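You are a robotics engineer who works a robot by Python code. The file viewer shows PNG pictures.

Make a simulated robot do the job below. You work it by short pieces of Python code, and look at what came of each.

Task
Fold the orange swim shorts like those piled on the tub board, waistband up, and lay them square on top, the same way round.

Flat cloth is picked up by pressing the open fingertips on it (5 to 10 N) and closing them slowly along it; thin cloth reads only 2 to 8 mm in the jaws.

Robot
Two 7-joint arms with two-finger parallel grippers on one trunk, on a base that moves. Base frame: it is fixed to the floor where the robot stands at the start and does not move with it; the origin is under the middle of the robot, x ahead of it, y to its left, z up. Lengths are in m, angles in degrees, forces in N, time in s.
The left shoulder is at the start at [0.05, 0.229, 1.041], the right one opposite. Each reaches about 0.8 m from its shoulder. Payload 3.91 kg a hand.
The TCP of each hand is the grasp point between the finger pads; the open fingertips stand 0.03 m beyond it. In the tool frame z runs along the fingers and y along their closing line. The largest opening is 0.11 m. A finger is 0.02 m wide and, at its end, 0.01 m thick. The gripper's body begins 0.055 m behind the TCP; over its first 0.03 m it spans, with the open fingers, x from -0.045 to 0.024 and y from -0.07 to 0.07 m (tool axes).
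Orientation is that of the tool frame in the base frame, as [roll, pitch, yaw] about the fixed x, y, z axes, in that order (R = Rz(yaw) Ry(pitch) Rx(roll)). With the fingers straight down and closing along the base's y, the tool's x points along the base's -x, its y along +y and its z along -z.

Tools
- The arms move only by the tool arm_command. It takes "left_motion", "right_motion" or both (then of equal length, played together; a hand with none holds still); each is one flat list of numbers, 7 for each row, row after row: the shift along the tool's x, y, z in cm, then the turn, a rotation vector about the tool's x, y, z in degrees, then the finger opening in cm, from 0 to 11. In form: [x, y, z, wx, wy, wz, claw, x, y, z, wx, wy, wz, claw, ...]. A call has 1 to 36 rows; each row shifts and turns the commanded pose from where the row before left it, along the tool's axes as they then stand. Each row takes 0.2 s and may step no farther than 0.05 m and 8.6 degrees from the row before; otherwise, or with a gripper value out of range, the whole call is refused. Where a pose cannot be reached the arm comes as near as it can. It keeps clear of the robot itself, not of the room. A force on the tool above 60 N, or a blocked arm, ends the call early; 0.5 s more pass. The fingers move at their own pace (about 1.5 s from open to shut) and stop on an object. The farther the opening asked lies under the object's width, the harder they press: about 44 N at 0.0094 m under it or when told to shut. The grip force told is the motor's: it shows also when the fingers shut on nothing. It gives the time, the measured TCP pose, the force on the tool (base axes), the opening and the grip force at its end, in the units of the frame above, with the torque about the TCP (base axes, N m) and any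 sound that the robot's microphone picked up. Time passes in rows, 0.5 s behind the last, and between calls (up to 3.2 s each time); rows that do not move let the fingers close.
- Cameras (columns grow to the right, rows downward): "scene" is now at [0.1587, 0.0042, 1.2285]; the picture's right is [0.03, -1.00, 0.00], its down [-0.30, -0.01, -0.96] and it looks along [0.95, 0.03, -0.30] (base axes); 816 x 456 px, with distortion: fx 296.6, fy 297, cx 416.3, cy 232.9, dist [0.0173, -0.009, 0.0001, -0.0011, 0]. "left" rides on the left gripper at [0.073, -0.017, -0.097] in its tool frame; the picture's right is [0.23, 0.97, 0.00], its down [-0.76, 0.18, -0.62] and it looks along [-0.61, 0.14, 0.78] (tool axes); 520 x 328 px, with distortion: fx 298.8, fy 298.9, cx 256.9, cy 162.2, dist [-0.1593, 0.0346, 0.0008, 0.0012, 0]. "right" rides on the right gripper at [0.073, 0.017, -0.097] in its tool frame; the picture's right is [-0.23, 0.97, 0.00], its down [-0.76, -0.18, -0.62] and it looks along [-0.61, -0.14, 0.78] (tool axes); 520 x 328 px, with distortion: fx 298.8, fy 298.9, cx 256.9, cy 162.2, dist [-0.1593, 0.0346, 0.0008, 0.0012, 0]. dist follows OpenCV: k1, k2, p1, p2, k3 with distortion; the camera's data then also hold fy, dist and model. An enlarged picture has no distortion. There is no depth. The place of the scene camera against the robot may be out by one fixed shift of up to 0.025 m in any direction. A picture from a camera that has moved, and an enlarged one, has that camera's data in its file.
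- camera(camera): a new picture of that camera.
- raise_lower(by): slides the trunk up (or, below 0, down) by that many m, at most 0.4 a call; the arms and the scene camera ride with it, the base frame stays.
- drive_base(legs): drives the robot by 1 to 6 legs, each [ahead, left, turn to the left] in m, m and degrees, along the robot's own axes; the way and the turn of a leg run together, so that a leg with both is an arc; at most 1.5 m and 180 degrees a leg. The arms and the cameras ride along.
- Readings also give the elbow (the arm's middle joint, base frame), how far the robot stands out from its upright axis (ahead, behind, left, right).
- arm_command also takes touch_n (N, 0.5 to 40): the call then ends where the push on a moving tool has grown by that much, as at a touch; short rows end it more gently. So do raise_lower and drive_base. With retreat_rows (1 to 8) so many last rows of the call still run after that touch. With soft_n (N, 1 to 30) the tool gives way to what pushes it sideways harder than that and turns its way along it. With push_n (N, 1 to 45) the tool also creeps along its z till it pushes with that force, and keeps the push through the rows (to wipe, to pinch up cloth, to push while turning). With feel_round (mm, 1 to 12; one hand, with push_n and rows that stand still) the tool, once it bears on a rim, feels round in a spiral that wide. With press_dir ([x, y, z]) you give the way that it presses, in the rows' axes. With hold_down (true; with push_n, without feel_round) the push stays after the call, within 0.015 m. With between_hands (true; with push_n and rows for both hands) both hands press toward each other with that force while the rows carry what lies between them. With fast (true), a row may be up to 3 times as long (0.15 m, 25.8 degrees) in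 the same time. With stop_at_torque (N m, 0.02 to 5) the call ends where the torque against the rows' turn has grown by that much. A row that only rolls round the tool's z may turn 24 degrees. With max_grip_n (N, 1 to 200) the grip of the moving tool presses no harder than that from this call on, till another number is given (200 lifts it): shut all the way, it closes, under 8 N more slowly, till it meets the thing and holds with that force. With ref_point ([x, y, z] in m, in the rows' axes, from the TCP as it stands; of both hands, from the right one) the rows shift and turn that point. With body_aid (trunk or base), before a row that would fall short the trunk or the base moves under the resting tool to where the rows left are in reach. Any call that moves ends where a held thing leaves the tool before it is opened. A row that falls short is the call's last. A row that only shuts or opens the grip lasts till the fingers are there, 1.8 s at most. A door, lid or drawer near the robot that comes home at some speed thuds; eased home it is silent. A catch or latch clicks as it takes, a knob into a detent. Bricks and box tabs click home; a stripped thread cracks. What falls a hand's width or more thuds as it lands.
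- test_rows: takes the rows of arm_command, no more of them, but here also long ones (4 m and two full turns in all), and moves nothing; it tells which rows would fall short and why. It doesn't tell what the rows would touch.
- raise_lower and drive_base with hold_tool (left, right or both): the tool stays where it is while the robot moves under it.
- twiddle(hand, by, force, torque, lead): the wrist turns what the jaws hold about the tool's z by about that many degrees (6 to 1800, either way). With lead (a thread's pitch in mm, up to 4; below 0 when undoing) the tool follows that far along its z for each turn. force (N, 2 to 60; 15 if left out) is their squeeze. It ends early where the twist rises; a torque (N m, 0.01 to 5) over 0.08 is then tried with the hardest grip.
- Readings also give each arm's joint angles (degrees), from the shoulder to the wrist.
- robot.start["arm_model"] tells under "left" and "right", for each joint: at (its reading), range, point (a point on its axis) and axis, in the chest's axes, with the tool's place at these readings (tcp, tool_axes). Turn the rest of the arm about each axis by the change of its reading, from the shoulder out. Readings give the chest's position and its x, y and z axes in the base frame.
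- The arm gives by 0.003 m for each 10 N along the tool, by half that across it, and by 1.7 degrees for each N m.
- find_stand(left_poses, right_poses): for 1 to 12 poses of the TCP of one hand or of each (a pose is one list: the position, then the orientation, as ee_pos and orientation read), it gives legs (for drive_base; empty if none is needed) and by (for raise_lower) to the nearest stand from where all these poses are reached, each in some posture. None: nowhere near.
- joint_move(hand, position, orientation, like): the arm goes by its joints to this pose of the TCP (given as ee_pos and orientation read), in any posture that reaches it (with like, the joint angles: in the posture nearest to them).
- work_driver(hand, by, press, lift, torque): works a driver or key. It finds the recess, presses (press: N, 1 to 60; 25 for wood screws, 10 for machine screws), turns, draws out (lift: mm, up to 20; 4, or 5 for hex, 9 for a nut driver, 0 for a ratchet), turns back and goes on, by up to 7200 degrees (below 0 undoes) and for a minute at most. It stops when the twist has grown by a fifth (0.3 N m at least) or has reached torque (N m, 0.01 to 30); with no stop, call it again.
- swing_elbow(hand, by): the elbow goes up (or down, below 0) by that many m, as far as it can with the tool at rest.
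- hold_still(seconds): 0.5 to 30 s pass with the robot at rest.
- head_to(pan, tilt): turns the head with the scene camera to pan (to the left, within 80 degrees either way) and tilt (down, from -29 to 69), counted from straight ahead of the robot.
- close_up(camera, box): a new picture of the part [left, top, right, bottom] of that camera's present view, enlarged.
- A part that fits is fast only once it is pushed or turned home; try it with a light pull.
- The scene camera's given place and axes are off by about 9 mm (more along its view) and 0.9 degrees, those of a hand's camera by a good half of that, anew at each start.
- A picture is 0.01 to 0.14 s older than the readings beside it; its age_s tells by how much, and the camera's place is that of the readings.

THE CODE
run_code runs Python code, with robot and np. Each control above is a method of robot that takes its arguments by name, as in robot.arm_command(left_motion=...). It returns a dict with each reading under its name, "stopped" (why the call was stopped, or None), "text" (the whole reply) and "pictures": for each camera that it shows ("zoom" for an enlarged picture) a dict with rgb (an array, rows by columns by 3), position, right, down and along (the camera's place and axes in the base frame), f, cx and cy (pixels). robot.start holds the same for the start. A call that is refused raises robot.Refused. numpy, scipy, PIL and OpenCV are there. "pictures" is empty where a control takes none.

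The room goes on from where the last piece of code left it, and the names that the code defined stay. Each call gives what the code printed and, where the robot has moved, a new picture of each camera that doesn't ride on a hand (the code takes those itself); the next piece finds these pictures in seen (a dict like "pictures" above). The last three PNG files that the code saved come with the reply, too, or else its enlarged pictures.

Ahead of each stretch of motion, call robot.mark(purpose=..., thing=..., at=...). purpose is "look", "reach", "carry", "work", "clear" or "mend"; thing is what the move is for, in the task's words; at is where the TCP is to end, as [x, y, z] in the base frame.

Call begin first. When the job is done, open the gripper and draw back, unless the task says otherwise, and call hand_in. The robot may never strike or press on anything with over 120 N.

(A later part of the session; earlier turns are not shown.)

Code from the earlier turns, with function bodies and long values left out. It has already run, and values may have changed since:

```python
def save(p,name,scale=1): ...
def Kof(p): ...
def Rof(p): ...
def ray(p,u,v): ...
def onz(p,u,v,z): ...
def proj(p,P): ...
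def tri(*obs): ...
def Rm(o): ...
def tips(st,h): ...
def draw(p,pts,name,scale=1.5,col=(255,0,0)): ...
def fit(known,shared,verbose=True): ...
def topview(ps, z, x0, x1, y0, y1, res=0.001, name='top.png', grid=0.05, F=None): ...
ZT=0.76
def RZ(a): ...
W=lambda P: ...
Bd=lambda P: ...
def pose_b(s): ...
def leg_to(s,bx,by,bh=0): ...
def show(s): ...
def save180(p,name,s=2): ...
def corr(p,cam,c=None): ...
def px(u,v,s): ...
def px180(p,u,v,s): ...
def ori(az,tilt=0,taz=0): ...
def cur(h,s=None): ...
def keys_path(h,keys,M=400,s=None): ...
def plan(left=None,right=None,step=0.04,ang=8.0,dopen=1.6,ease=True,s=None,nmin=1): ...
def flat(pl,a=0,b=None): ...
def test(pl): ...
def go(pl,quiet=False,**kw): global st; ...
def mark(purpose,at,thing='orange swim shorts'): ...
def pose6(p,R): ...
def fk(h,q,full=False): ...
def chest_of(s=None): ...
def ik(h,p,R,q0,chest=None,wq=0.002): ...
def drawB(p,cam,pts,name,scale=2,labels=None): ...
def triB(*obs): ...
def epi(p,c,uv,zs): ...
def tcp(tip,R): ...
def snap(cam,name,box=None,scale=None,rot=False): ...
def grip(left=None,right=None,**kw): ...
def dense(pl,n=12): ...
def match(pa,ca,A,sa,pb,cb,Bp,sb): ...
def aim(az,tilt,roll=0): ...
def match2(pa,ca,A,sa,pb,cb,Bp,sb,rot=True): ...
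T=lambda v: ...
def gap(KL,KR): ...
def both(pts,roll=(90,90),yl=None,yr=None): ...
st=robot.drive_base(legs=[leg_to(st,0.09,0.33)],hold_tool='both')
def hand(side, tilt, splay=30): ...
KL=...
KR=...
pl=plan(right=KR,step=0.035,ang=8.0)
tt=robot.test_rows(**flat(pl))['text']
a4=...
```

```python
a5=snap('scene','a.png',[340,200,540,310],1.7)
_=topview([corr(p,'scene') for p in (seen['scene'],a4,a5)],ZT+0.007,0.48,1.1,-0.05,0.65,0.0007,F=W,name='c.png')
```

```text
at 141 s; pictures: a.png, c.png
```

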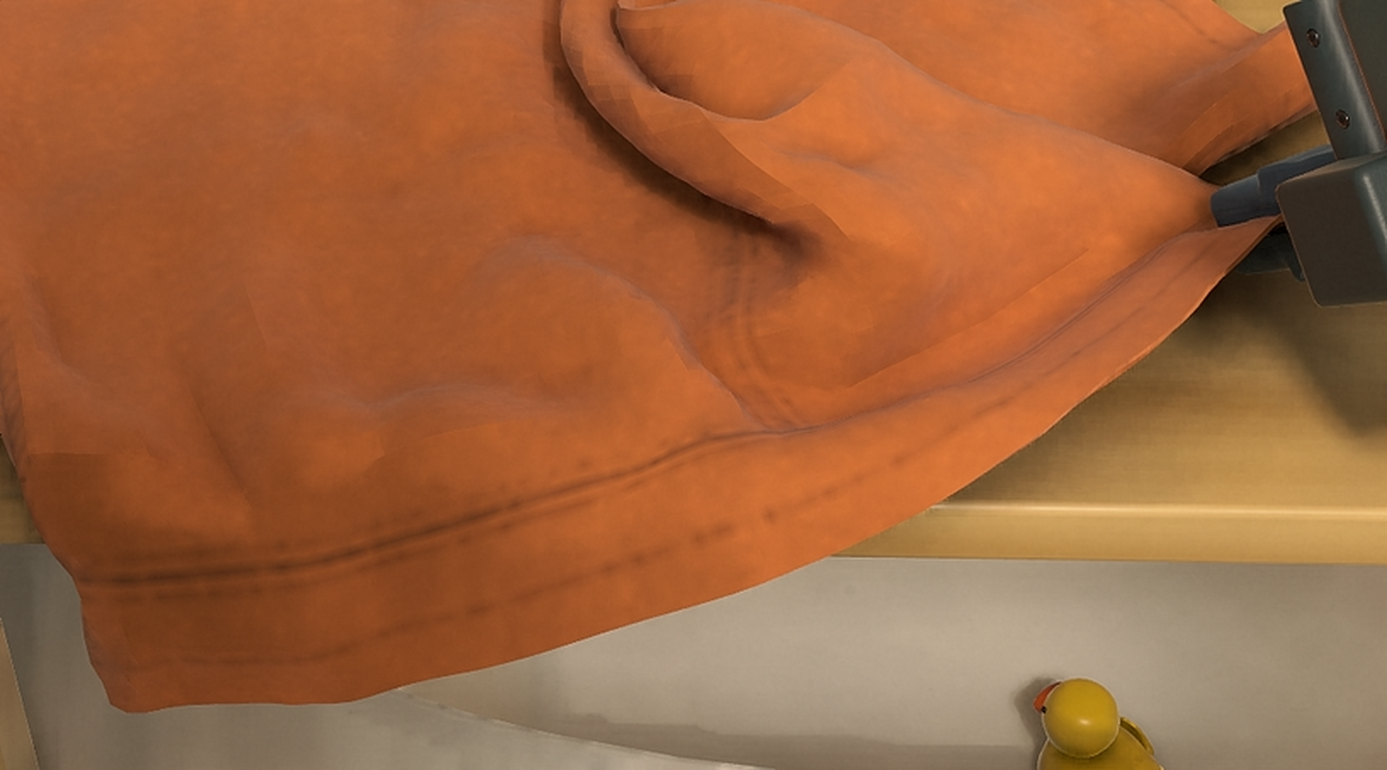

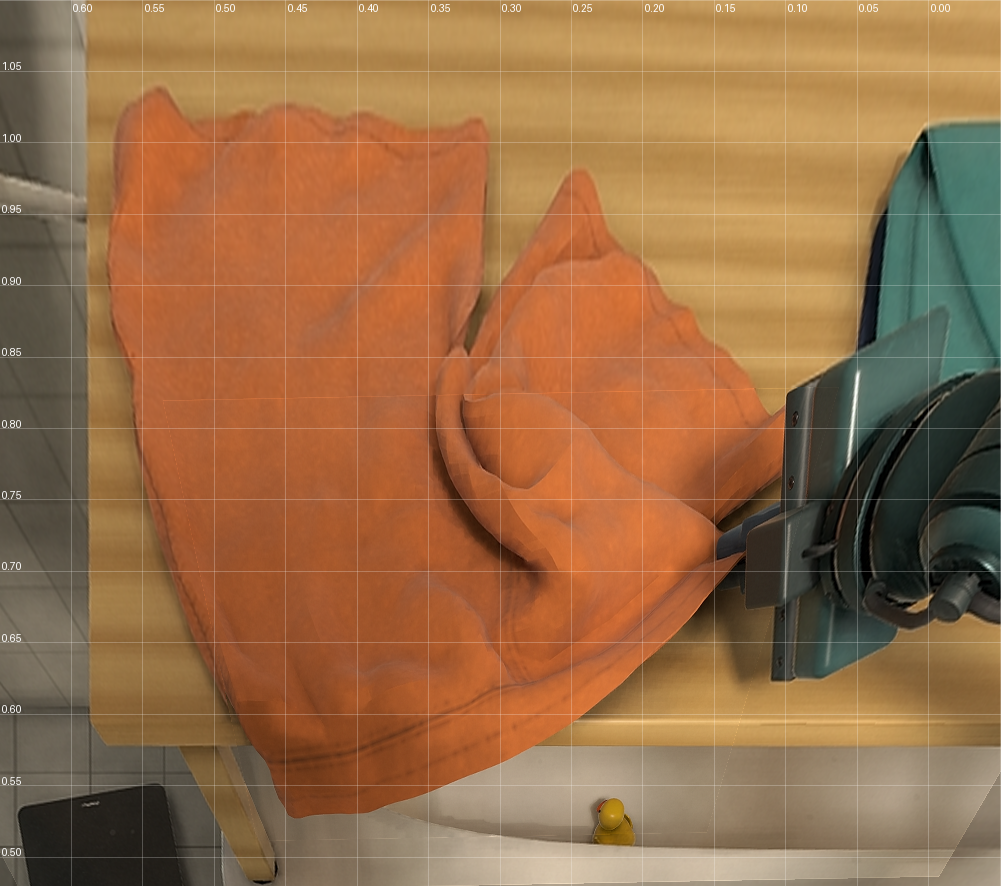

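```python
mark('mend',[0.705,0.122,0.795])
go(plan(right=[([0.707,0.122,0.795],aim(22,45,84),None)],step=0.02),quiet=True)
pR,RRm=cur('right')
mark('reach',[0.63,0.265,0.80])
KR=[(pR+[0,0,0.002],None,1.8),(pR-0.05*RRm[:,2]+[0,0,0.005],aim(22,45,75),2.6),([0.64,0.17,0.885],aim(24,42,35),4),([0.625,0.255,0.875],aim(25,38,0),5)]
pl=plan(right=KR,step=0.035,ang=8.0,dopen=0.7); tt=robot.test_rows(**flat(pl))['text']; print(len(pl['right']),tt)
if 'every row' in tt: go(pl)
```

```text
15 every row is in reach
left p [0.551 0.74  0.89 ] z [ 0.55 -0.26 -0.79] y [-0.82  0.   -0.57] F [0.4, 0.1, 0.4] open 0.0498 grip 0.1 q [118.2, 90.6, -114.0, 109.4, -84.6, 56.9, -77.1] elb [0.16 0.87 1.02]
right p [0.625 0.255 0.875] z [ 0.55  0.26 -0.79] y [ 0.43 -0.9   0.  ] F [0.1, -0.7, 0.4] open 0.0491 grip 0.1 q [96.7, 36.2, -97.2, 106.8, -115.5, 60.2, 54.1] elb [ 0.4  -0.07  1.05]
t 146.2 base [0.09  0.332 0.1  ] chest z 1.02 stopped None
["right joints allow a turn about the tool's z of: [160.0, -250.0]"]
at 146 s; pictures: scene
```

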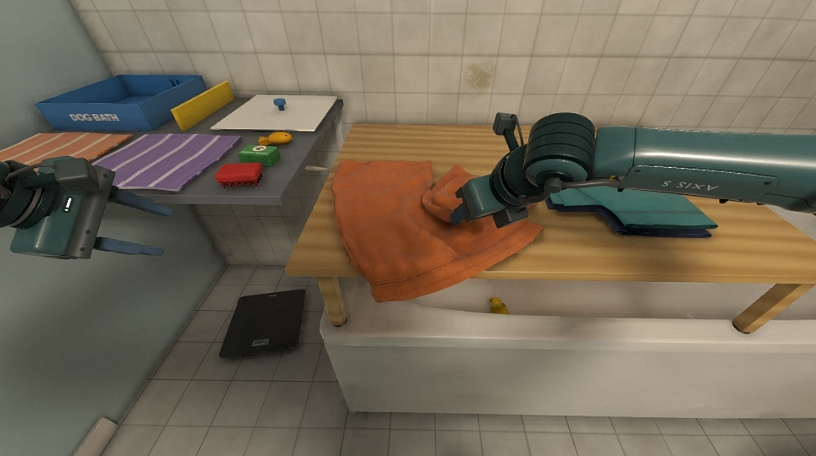

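```python
a5=snap('scene','a.png',[320,170,560,320],1.6); c6=snap('right','b.png',None,2.4)
_=topview([corr(c6,'right')],ZT+0.007,0.52,0.78,0.10,0.45,0.0004,F=W,name='c.png',grid=0.02)
```

```text
at 146 s; pictures: a.png, b.png, c.png
```

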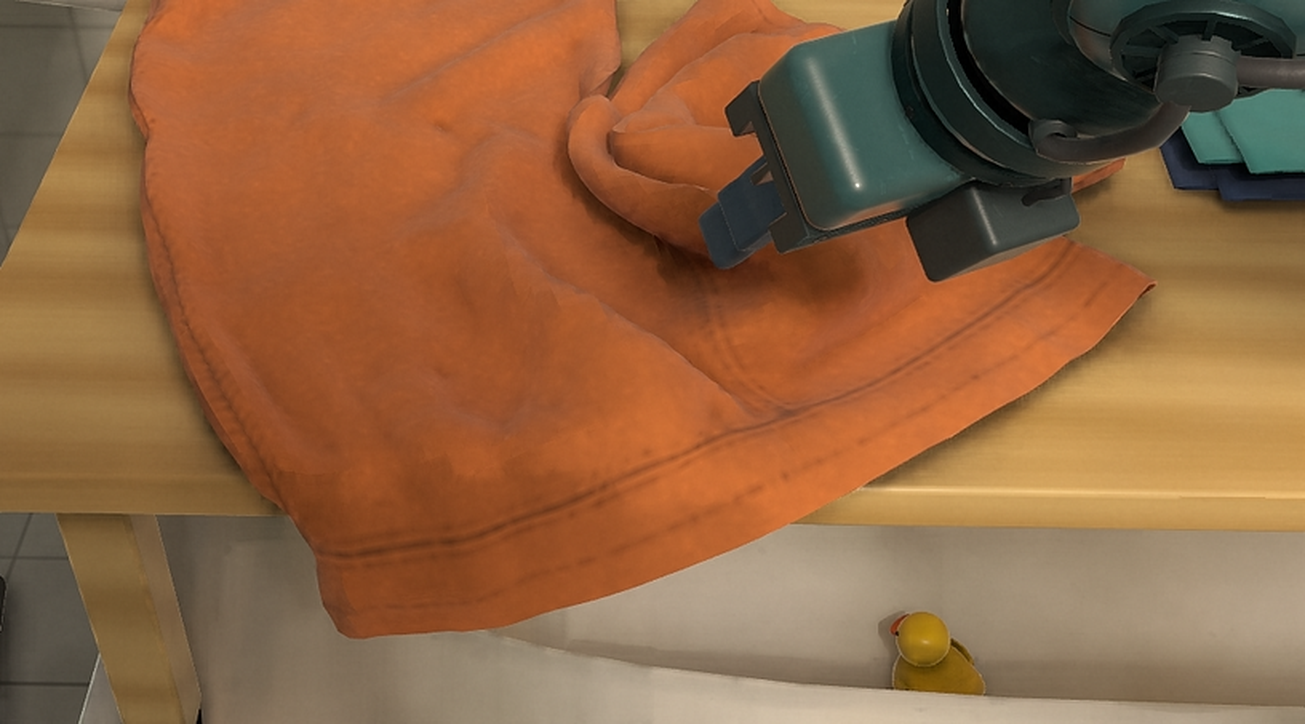

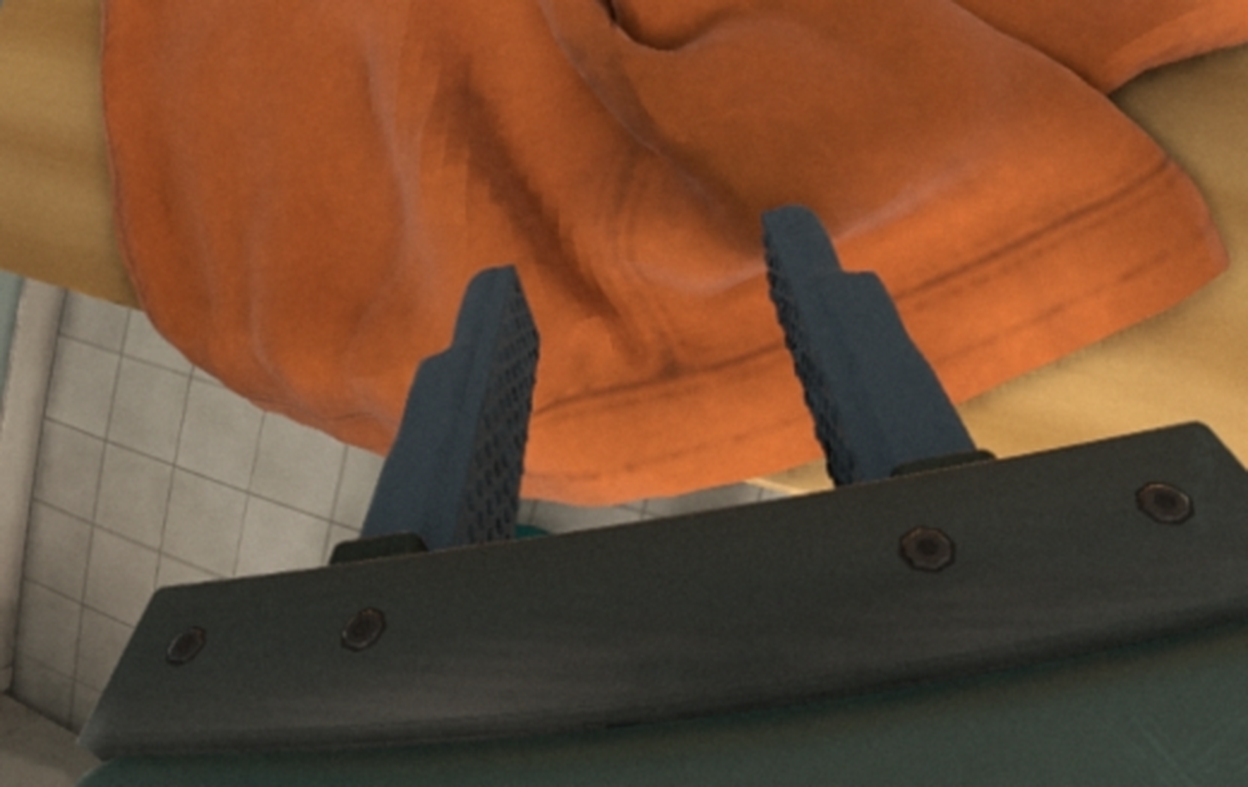

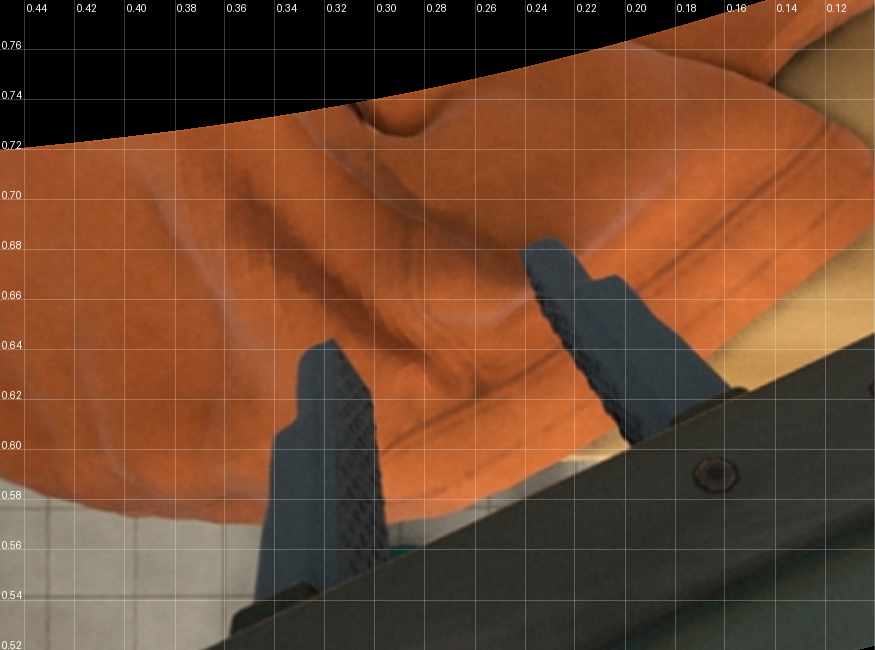

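```python
print(triB(('scene',a5,px(785,412,1.6)),('right',c6,px(672,372,2.4))), triB(('scene',a5,px(1155,287,1.6)),('right',c6,px(1228,262,2.4))))
Rg=aim(25,38,0); tip=np.array([0.629,0.272,0.790]); g=tcp(tip,Rg)
mark('reach',g-[0,0,0.02])
go(plan(right=[(g,Rg,4.6)],step=0.025),quiet=True)
go(plan(right=[(g-[0,0,0.032],Rg,4.6)],step=0.004,ease=False),touch_n=3)
pR,RRm=cur('right'); print('tip',pR+0.03*RRm[:,2])
c6=snap('right','b.png',None,2.0)
```

```text
(array([0.624, 0.258, 0.777]), array([0.0013, 0.0013])) (array([0.702, 0.097, 0.777]), array([0.0007, 0.0007]))
left p [0.55 0.74 0.89] z [ 0.55 -0.26 -0.79] y [-0.82  0.   -0.57] F [0.4, 0.1, 0.4] open 0.0498 grip 0.2 q [118.1, 90.7, -114.2, 109.4, -84.7, 56.6, -77.1] elb [0.16 0.87 1.02]
right p [0.613 0.264 0.795] z [ 0.56  0.26 -0.79] y [ 0.42 -0.91  0.  ] F [0.5, -0.8, 2.4] open 0.0462 grip 0.1 q [87.6, 34.5, -101.4, 107.6, -130.0, 56.3, 62.4] elb [ 0.4  -0.06  1.01]
t 149.2 base [0.09  0.332 0.1  ] chest z 1.0216 stopped stopped in row 7 (right hand): the force on the tool changed by as much as was asked; the commanded pose now lies on the row's line, as far along as the tool got
["right joints allow a turn about the tool's z of: [160.0, -270.0]", "stopped in row 7 (right hand): the force on the tool changed by as much as was asked; the commanded pose now lies on the row's line, as far along as the tool got"]
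tip [0.6294 0.2722 0.7715]
at 149 s; pictures: scene, b.png
```

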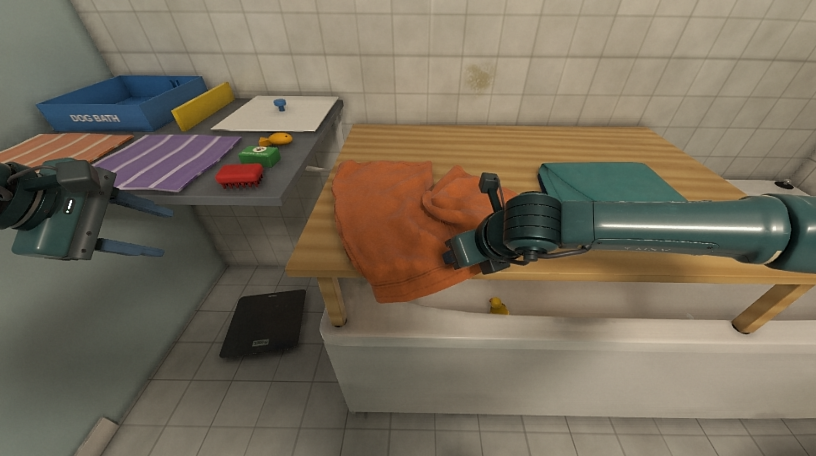

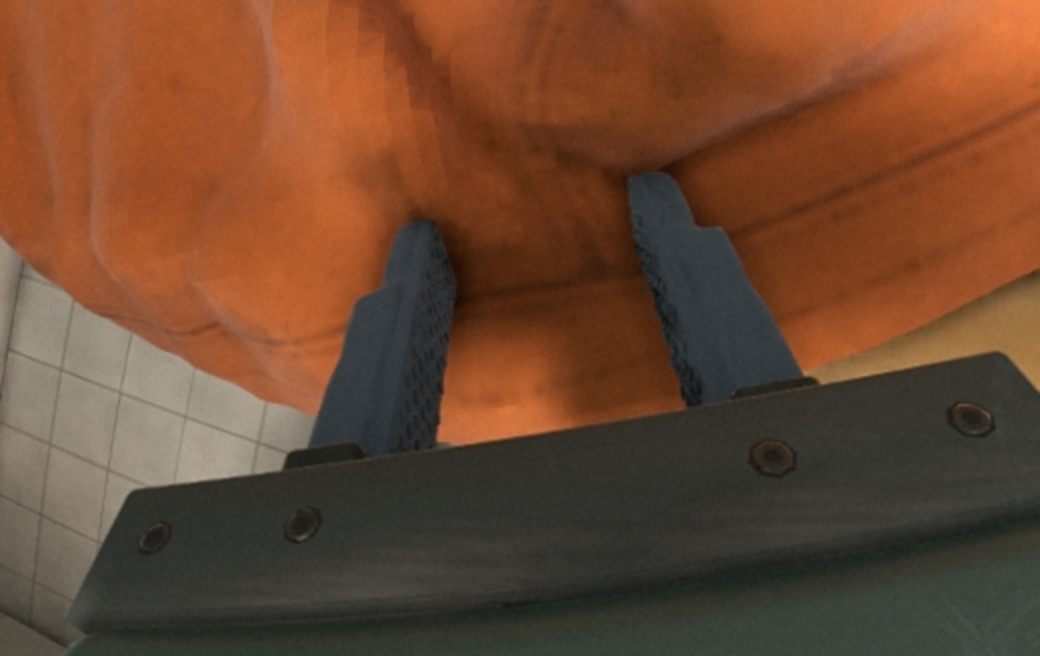

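```python
def pinch(h,openings,N=7):
    p,R=cur(h); d=R.T@np.array([0,0,-1.])
    return grip(**{h:openings},push_n=N,press_dir=[float(v) for v in d])
mark('work',pR)
pinch('right',[4.6,4.6,4.6,3.7,2.8,1.9,1.0,0])
c6=snap('right','b.png',None,2.0); a5=snap('scene','a.png',[340,200,560,320],1.6)
```

```text
left p [0.55  0.74  0.891] z [ 0.55 -0.26 -0.79] y [-0.82  0.   -0.57] F [0.5, -0.1, 0.5] open 0.0498 grip 0.1 q [118.1, 90.7, -114.2, 109.4, -84.7, 56.6, -77.1] elb [0.16 0.87 1.02]
right p [0.613 0.265 0.795] z [ 0.56  0.27 -0.78] y [ 0.42 -0.91 -0.01] F [-0.1, -0.5, 7.2] open 0.0078 grip 26.0 q [87.1, 34.7, -101.1, 107.5, -130.2, 55.8, 62.6] elb [ 0.4  -0.06  1.  ]
t 152.0 base [0.09  0.332 0.1  ] chest z 1.0216 stopped None
["right joints allow a turn about the tool's z of: [160.0, -270.0]"]
at 152 s; pictures: scene, b.png, a.png
```

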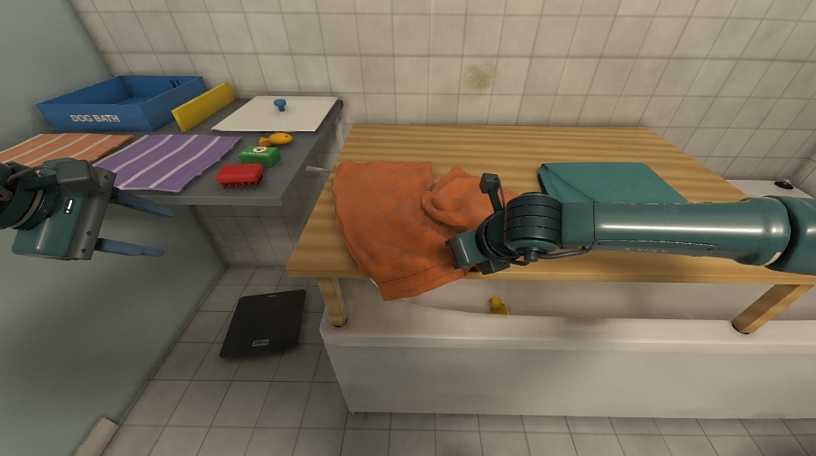

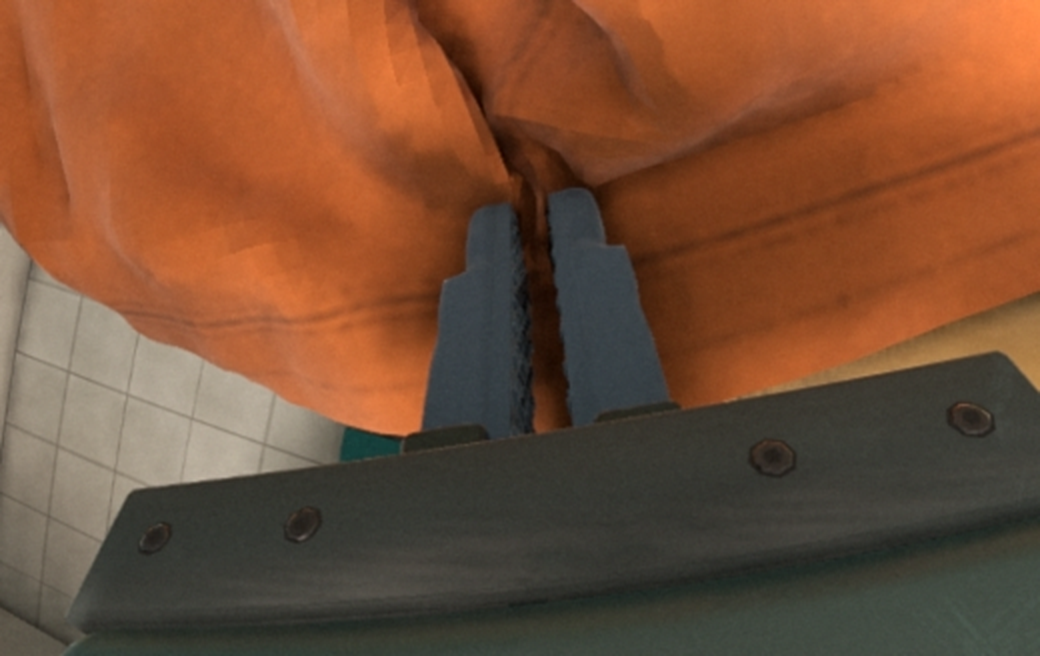

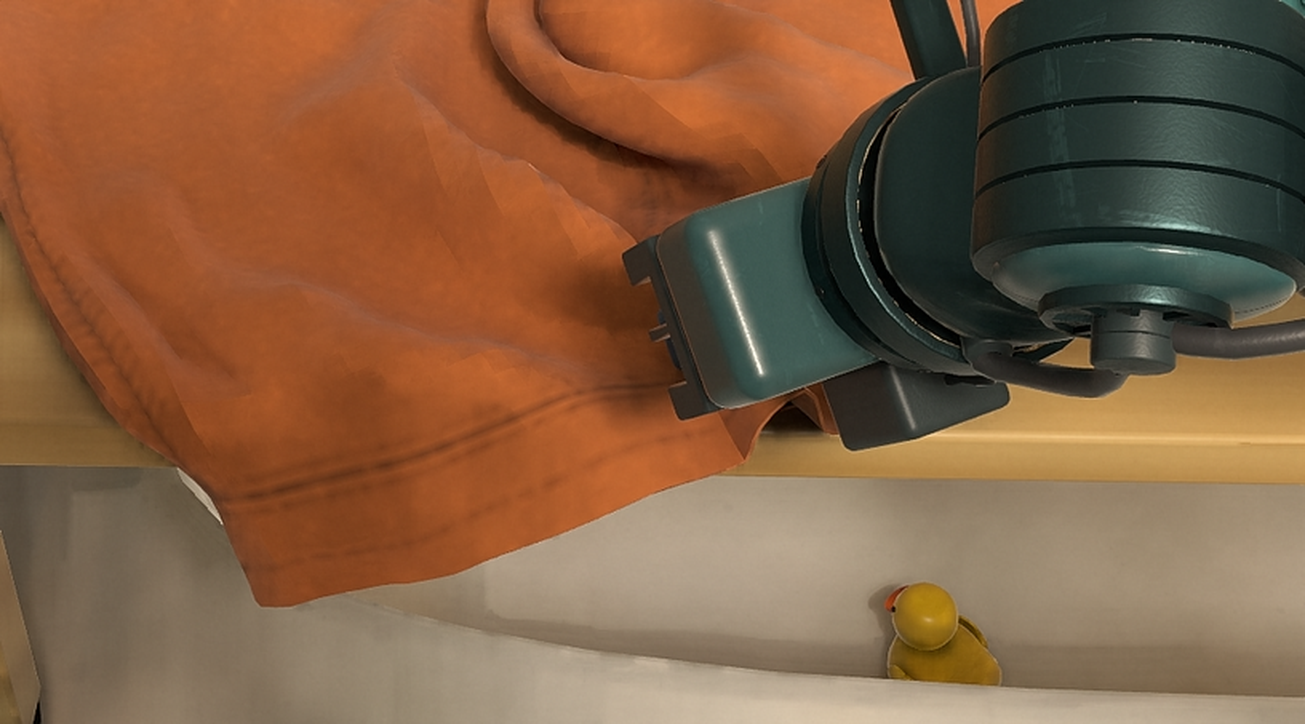

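```python
mark('work',[0.72,0.29,1.33])
KR=[([0.66,0.28,0.95],aim(18,40,0),None),([0.72,0.29,1.16],aim(8,45,0),None)]
KL=[([0.54,0.66,0.95],aim(-22,50,45),6),([0.53,0.56,1.00],aim(-25,70,0),8)]
pl=plan(left=KL,right=KR,step=0.03,ang=7); tt=robot.test_rows(**flat(pl))['text']; print(len(pl['right']),tt)
if 'every row' in tt:
    go(pl,quiet=True); print(st['stopped'],st['right_opening'])
    st=robot.raise_lower(by=0.17); show(st)
```

```text
14 every row is in reach
None 0.0071
left p [0.53  0.559 1.168] z [ 0.85 -0.4  -0.34] y [-0.43 -0.9   0.  ] F [0.7, 0.6, 0.6] open 0.0792 grip 0.2 q [122.6, 86.4, -112.5, 140.1, -128.4, 37.6, 51.3] elb [0.18 0.86 1.2 ]
right p [0.722 0.292 1.325] z [ 0.7   0.09 -0.71] y [ 0.14 -0.99  0.01] F [0.6, -0.3, -1.7] open 0.0071 grip 23.5 q [118.2, 9.7, -84.7, 57.8, -101.4, 79.7, 41.9] elb [0.41 0.07 1.34]
t 158.3 base [0.09  0.332 0.1  ] chest z 1.1908 stopped None
at 159 s; pictures: scene
```

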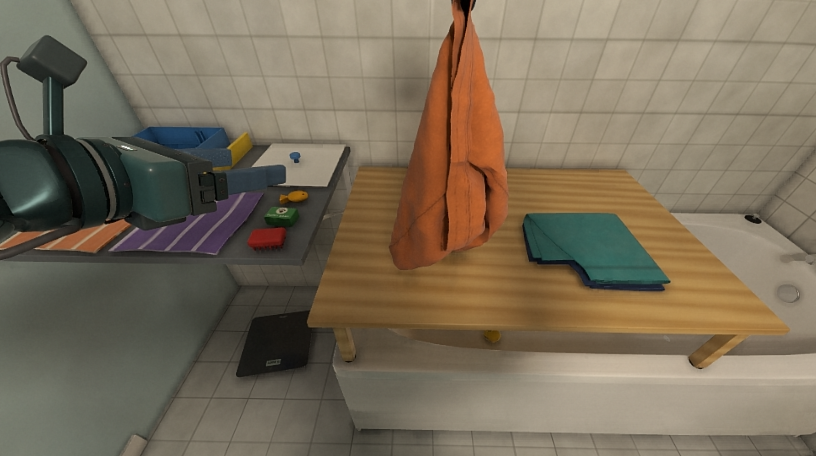

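```python
a5=snap('scene','a.png',[360,0,560,160],1.7); a6=snap('scene','b.png',[340,120,580,280],1.7); c6=snap('right','c.png',None,2.0)
```

```text
at 163 s; pictures: a.png, b.png, c.png
```

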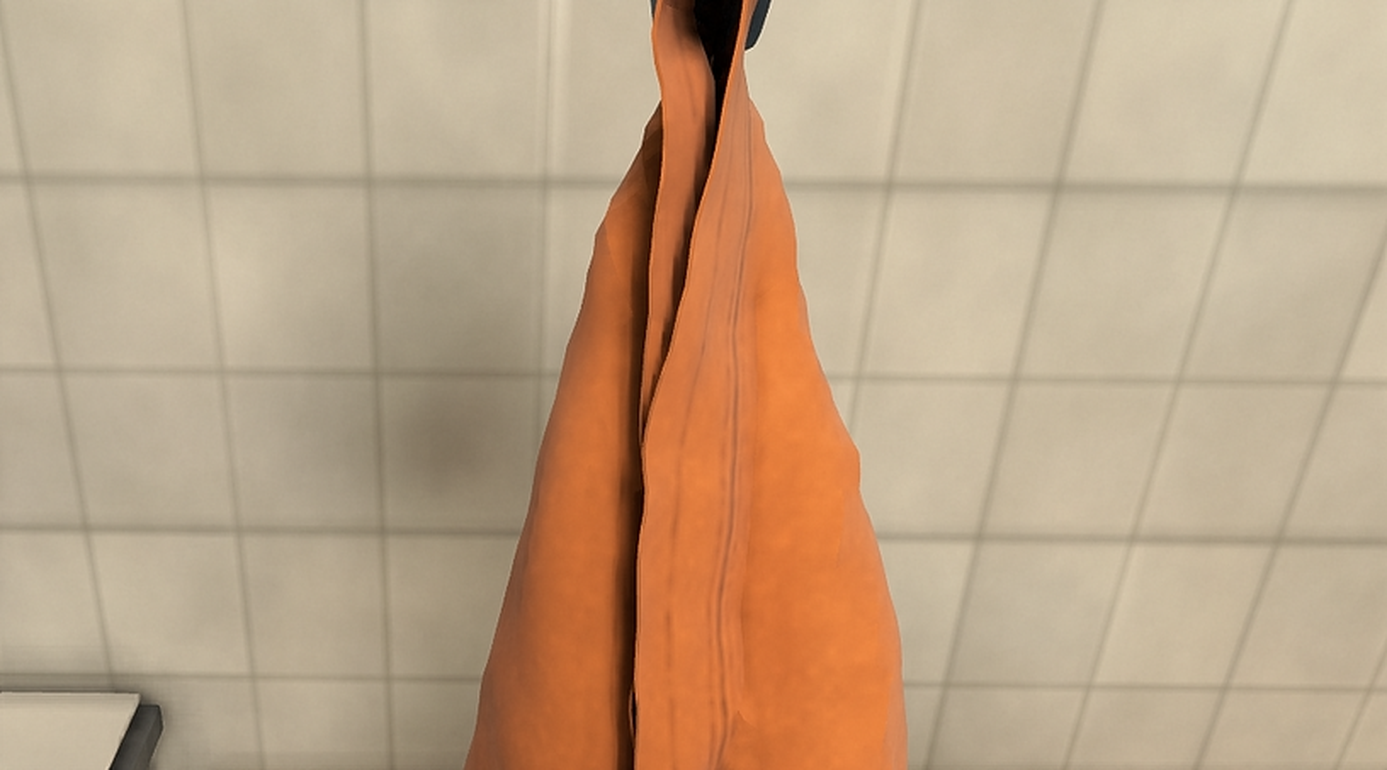

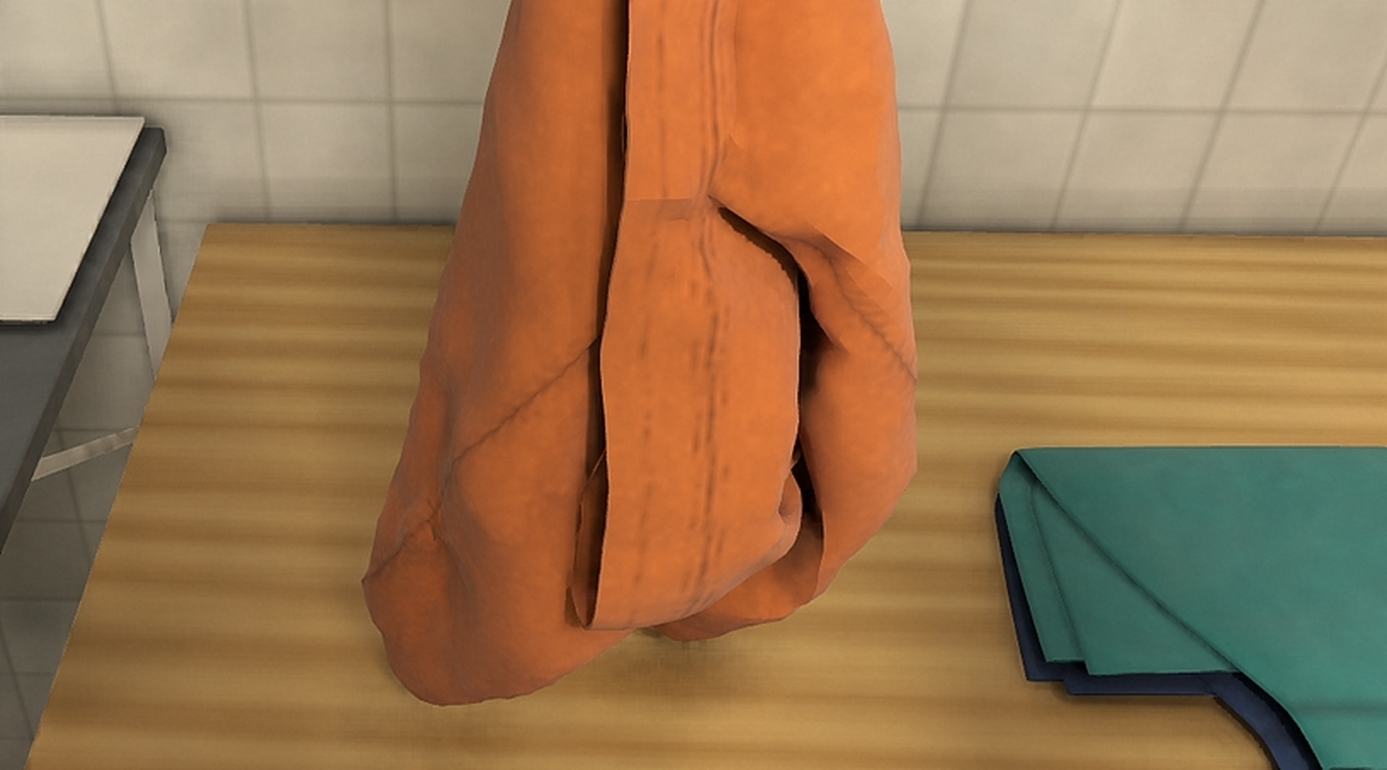

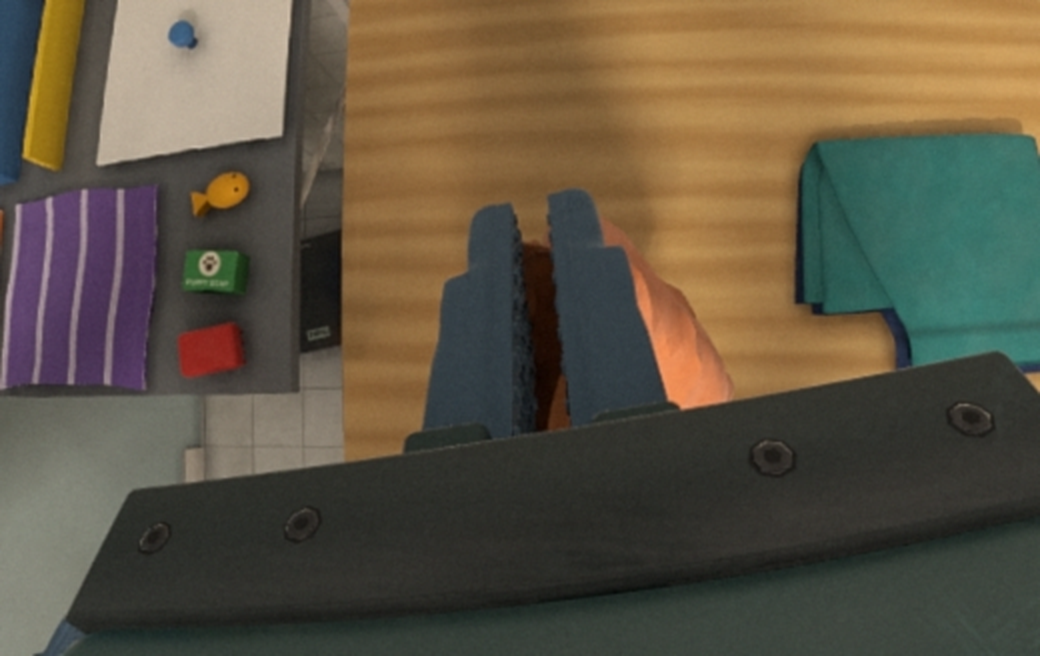

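```python
for uv in ((625,202),(712,200),(590,625)):
    o,wv=ray(corr(a6,'scene'),*px(*uv,1.7)); print(uv,[np.round(Bd(o+wv*d),3) for d in (0.44,0.48,0.52,0.56,0.6)])
KL=[([0.60,0.385,1.14],aim(-55,88,0),4.5)]
print(ik('left',*KL[0][:2],st['left_joint angles']))
pl=plan(left=KL,step=0.03,ang=7); tt=robot.test_rows(**flat(pl))['text']; print(len(pl['left']),tt)
```

```text
(625, 202) [array([0.628, 0.311, 1.132]), array([0.663, 0.307, 1.114]), array([0.699, 0.304, 1.096]), array([0.734, 0.301, 1.078]), array([0.77 , 0.298, 1.06 ])]
(712, 200) [array([0.625, 0.285, 1.134]), array([0.661, 0.28 , 1.116]), array([0.696, 0.274, 1.098]), array([0.731, 0.269, 1.08 ]), array([0.767, 0.263, 1.063])]
(590, 625) [array([0.554, 0.319, 1.028]), array([0.583, 0.316, 1.   ]), array([0.612, 0.314, 0.973]), array([0.641, 0.311, 0.945]), array([0.67 , 0.309, 0.918])]
(array([  72. ,   52.8,  -77.1,  116.7, -153.8,    9. ,   53.4]), 0.0, 0.0, array([0.33, 0.8 , 1.13]))
8 every row is in reach
at 163 s; pictures: scene
```

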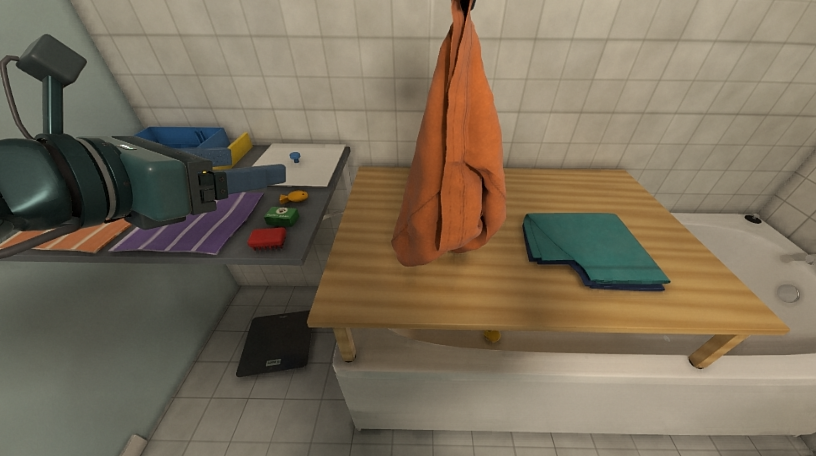

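```python
KL=[([0.575,0.378,1.155],aim(-40,72,0),4.5)]
print(ik('left',*KL[0][:2],st['left_joint angles']))
pl=plan(left=KL,step=0.03,ang=7); tt=robot.test_rows(**flat(pl))['text']; print(len(pl['left']),tt)
if 'every row' in tt:
    mark('mend',[0.655,0.31,1.12]); go(pl)
    a6=snap('scene','a.png',[350,90,590,270],1.7); c7=snap('left','c.png',None,2.6)
```

```text
(array([ 102.7,   48.9,  -99.2,  127.7, -150.2,   39.2,   74.8]), 0.0, 0.0, array([0.35, 0.78, 1.24]))
8 every row is in reach
left p [0.575 0.379 1.157] z [ 0.73 -0.61 -0.31] y [-0.64 -0.77 -0.  ] F [0.6, 0.6, 0.4] open 0.0447 grip 0.1 q [107.8, 49.5, -104.5, 127.7, -151.3, 36.8, 78.2] elb [0.35 0.78 1.25]
right p [0.722 0.292 1.325] z [ 0.7   0.09 -0.71] y [ 0.14 -0.99  0.01] F [0.2, -0.2, -2.0] open 0.0071 grip 22.9 q [118.3, 9.6, -84.7, 57.6, -101.3, 79.7, 41.7] elb [0.41 0.07 1.34]
t 165.4 base [0.09  0.332 0.1  ] chest z 1.1909 stopped None
["left joints allow a turn about the tool's z of: [270.0, -190.0]"]
at 165 s; pictures: scene, a.png, c.png
```

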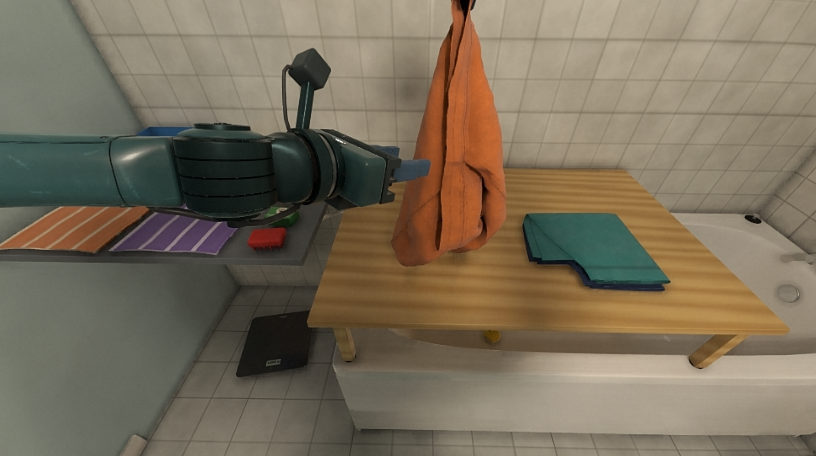

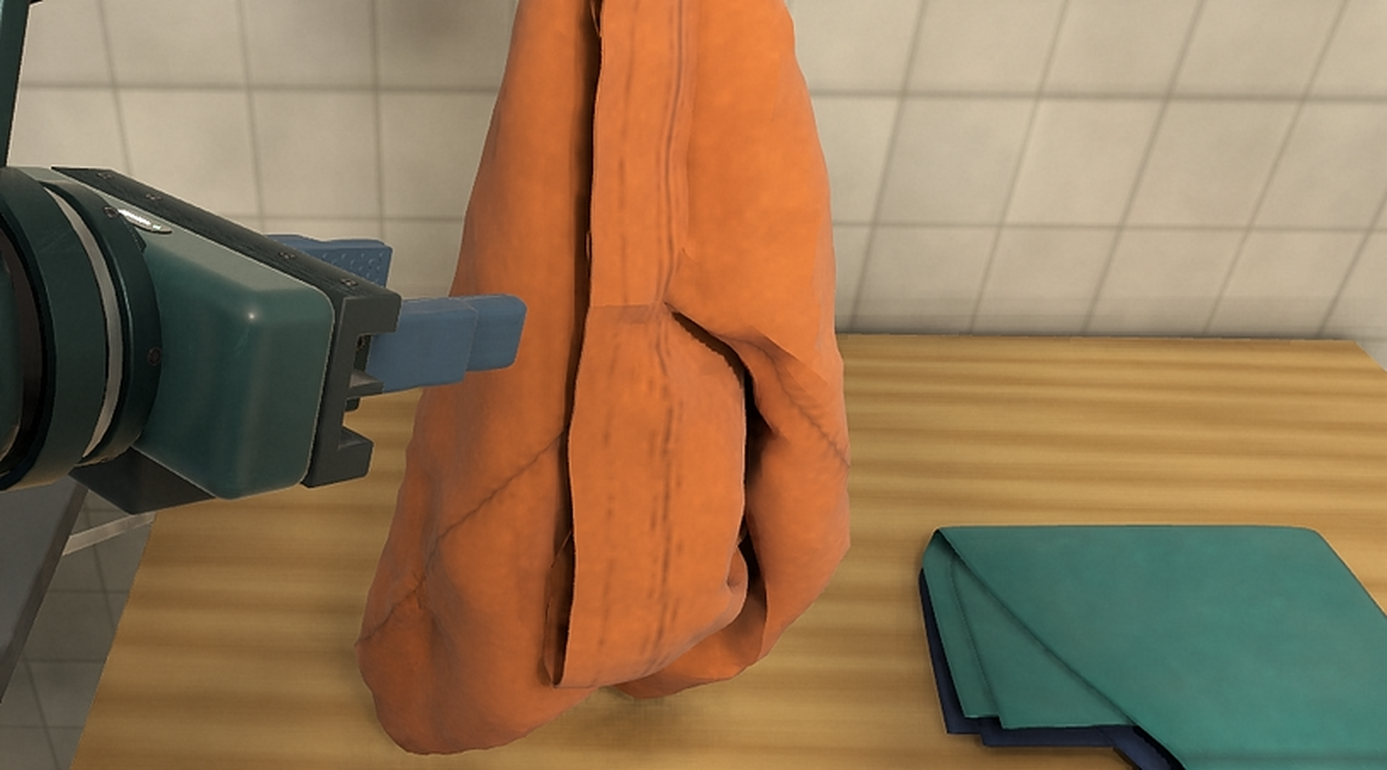

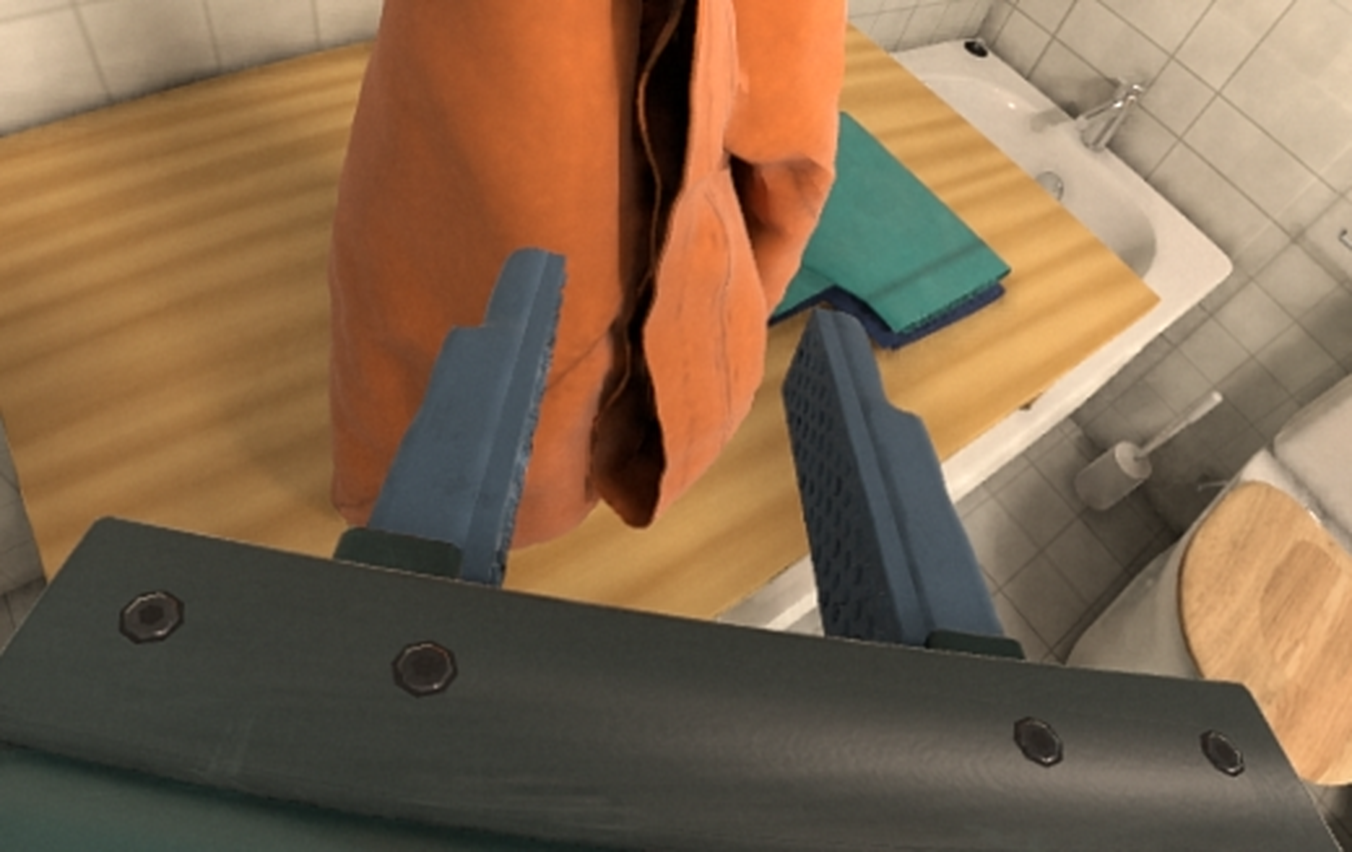

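```python
cz=snap('left','b.png',[200,0,340,130],2.6)
pL,RLm=cur('left')
N_=match(a6,'scene',[(592,200),(590,250),(590,305),(575,380),(568,440)],1.7,c7,'left',[(700,0),(690,100),(682,190),(660,260),(645,330),(652,390)],2.6)
F_=match(a6,'scene',[(586,245)],1.7,c7,'left',[(680,0),(640,90),(650,150),(660,200),(650,270)],2.6)
S_=triB(('scene',a6,px(665,303,1.7)),('left',c7,px(725,165,2.6))); print(S_)
print(np.round((N_-pL)@RLm,3),np.round((F_-pL)@RLm,3),np.round((S_[0]-pL)@RLm,3))
for uv in ((640,90),(660,200),(620,120),(625,230)):
    o,wv=ray(corr(c7,'left'),*px(*uv,2.6)); print(uv,[np.round((Bd(o+wv*d)-pL)@RLm,3) for d in (0.20,0.22,0.24,0.26)])
```

```text
(592, 200) [695.  50.] [0.665 0.309 1.154] 0.0005
(590, 250) [689. 115.] [0.661 0.309 1.138] 0.0003
(590, 305) [683. 182.] [0.657 0.308 1.118] 0.0002
(575, 380) [659. 266.] [0.653 0.312 1.09 ] 0.0001
(568, 440) [646. 324.] [0.65  0.313 1.066] 0.0001
(586, 245) [641.  95.] [0.681 0.309 1.13 ] 0.0002
(array([0.667, 0.281, 1.112]), array([0.0028, 0.0028]))
[[ 0.033 -0.004  0.109]
 [ 0.016 -0.001  0.111]
 [-0.003  0.002  0.115]
 [-0.032  0.002  0.118]
 [-0.055  0.003  0.123]] [[ 0.014 -0.014  0.128]] [-0.001  0.016  0.14 ]
(640, 90) [array([ 0.023, -0.015,  0.1  ]), array([ 0.018, -0.015,  0.12 ]), array([ 0.013, -0.014,  0.139]), array([ 0.008, -0.014,  0.158])]
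(660, 200) [array([-0.001, -0.005,  0.092]), array([-0.008, -0.003,  0.11 ]), array([-0.016, -0.002,  0.129]), array([-0.023, -0.   ,  0.147])]
(620, 120) [array([ 0.015, -0.018,  0.098]), array([ 0.009, -0.018,  0.117]), array([ 0.003, -0.018,  0.136]), array([-0.002, -0.018,  0.156])]
(625, 230) [array([-0.009, -0.012,  0.089]), array([-0.017, -0.011,  0.107]), array([-0.026, -0.01 ,  0.125]), array([-0.034, -0.01 ,  0.143])]
at 165 s; pictures: b.png
```

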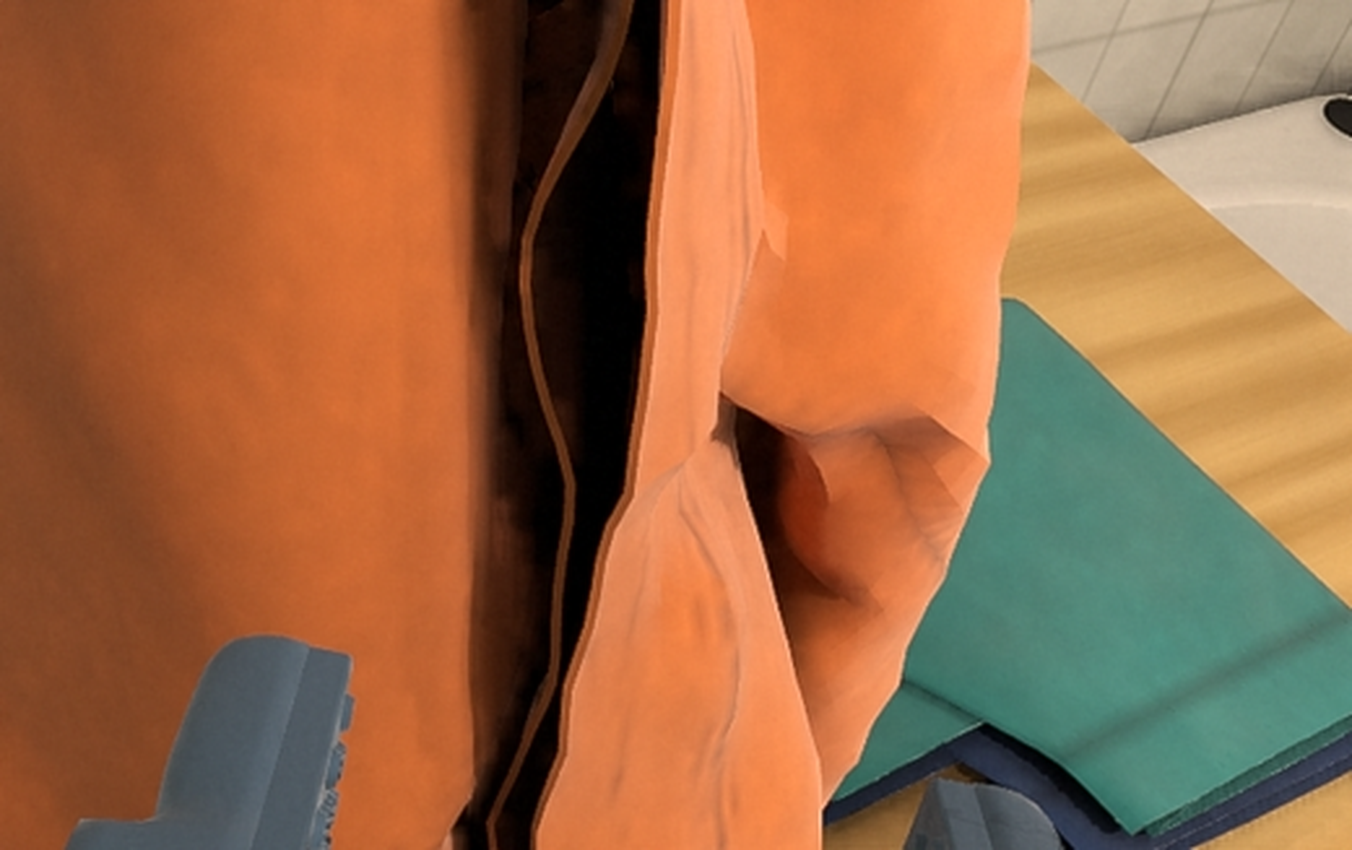

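```python
T=lambda v: pL+RLm@np.array(v)
KL=[(T([0.0,0.0125,0.06]),None,3.6),(T([0.0,0.0125,0.094]),None,3.6),(T([0.0,0.028,0.097]),None,3.6),(T([-0.001,0.034,0.122]),None,3.6)]
pl=plan(left=KL[:2],step=0.025); pl2=None
mark('mend',KL[-1][0]); go(pl,quiet=True); c7=snap('left','b.png',[150,40,400,200],2.2)
go(plan(left=KL[2:],step=0.008,ease=False))
a6=snap('scene','a.png',[350,90,590,270],1.5); c8=snap('left','c.png',[150,40,400,200],2.2)
```

```text
left p [0.643 0.279 1.118] z [ 0.73 -0.61 -0.31] y [-0.64 -0.77 -0.  ] F [0.5, 0.2, 0.4] open 0.0361 grip 0.1 q [98.2, 27.0, -102.1, 106.0, -158.4, 37.5, 82.8] elb [0.42 0.68 1.23]
right p [0.722 0.292 1.326] z [ 0.7   0.09 -0.71] y [ 0.14 -0.99  0.01] F [0.5, -0.4, -1.9] open 0.0071 grip 23.0 q [118.3, 9.6, -84.7, 57.7, -101.4, 79.7, 41.8] elb [0.41 0.07 1.34]
t 168.7 base [0.09  0.332 0.1  ] chest z 1.1914 stopped None
["left joints allow a turn about the tool's z of: [270.0, -180.0]"]
at 170 s; pictures: scene, b.png, a.png, c.png
```

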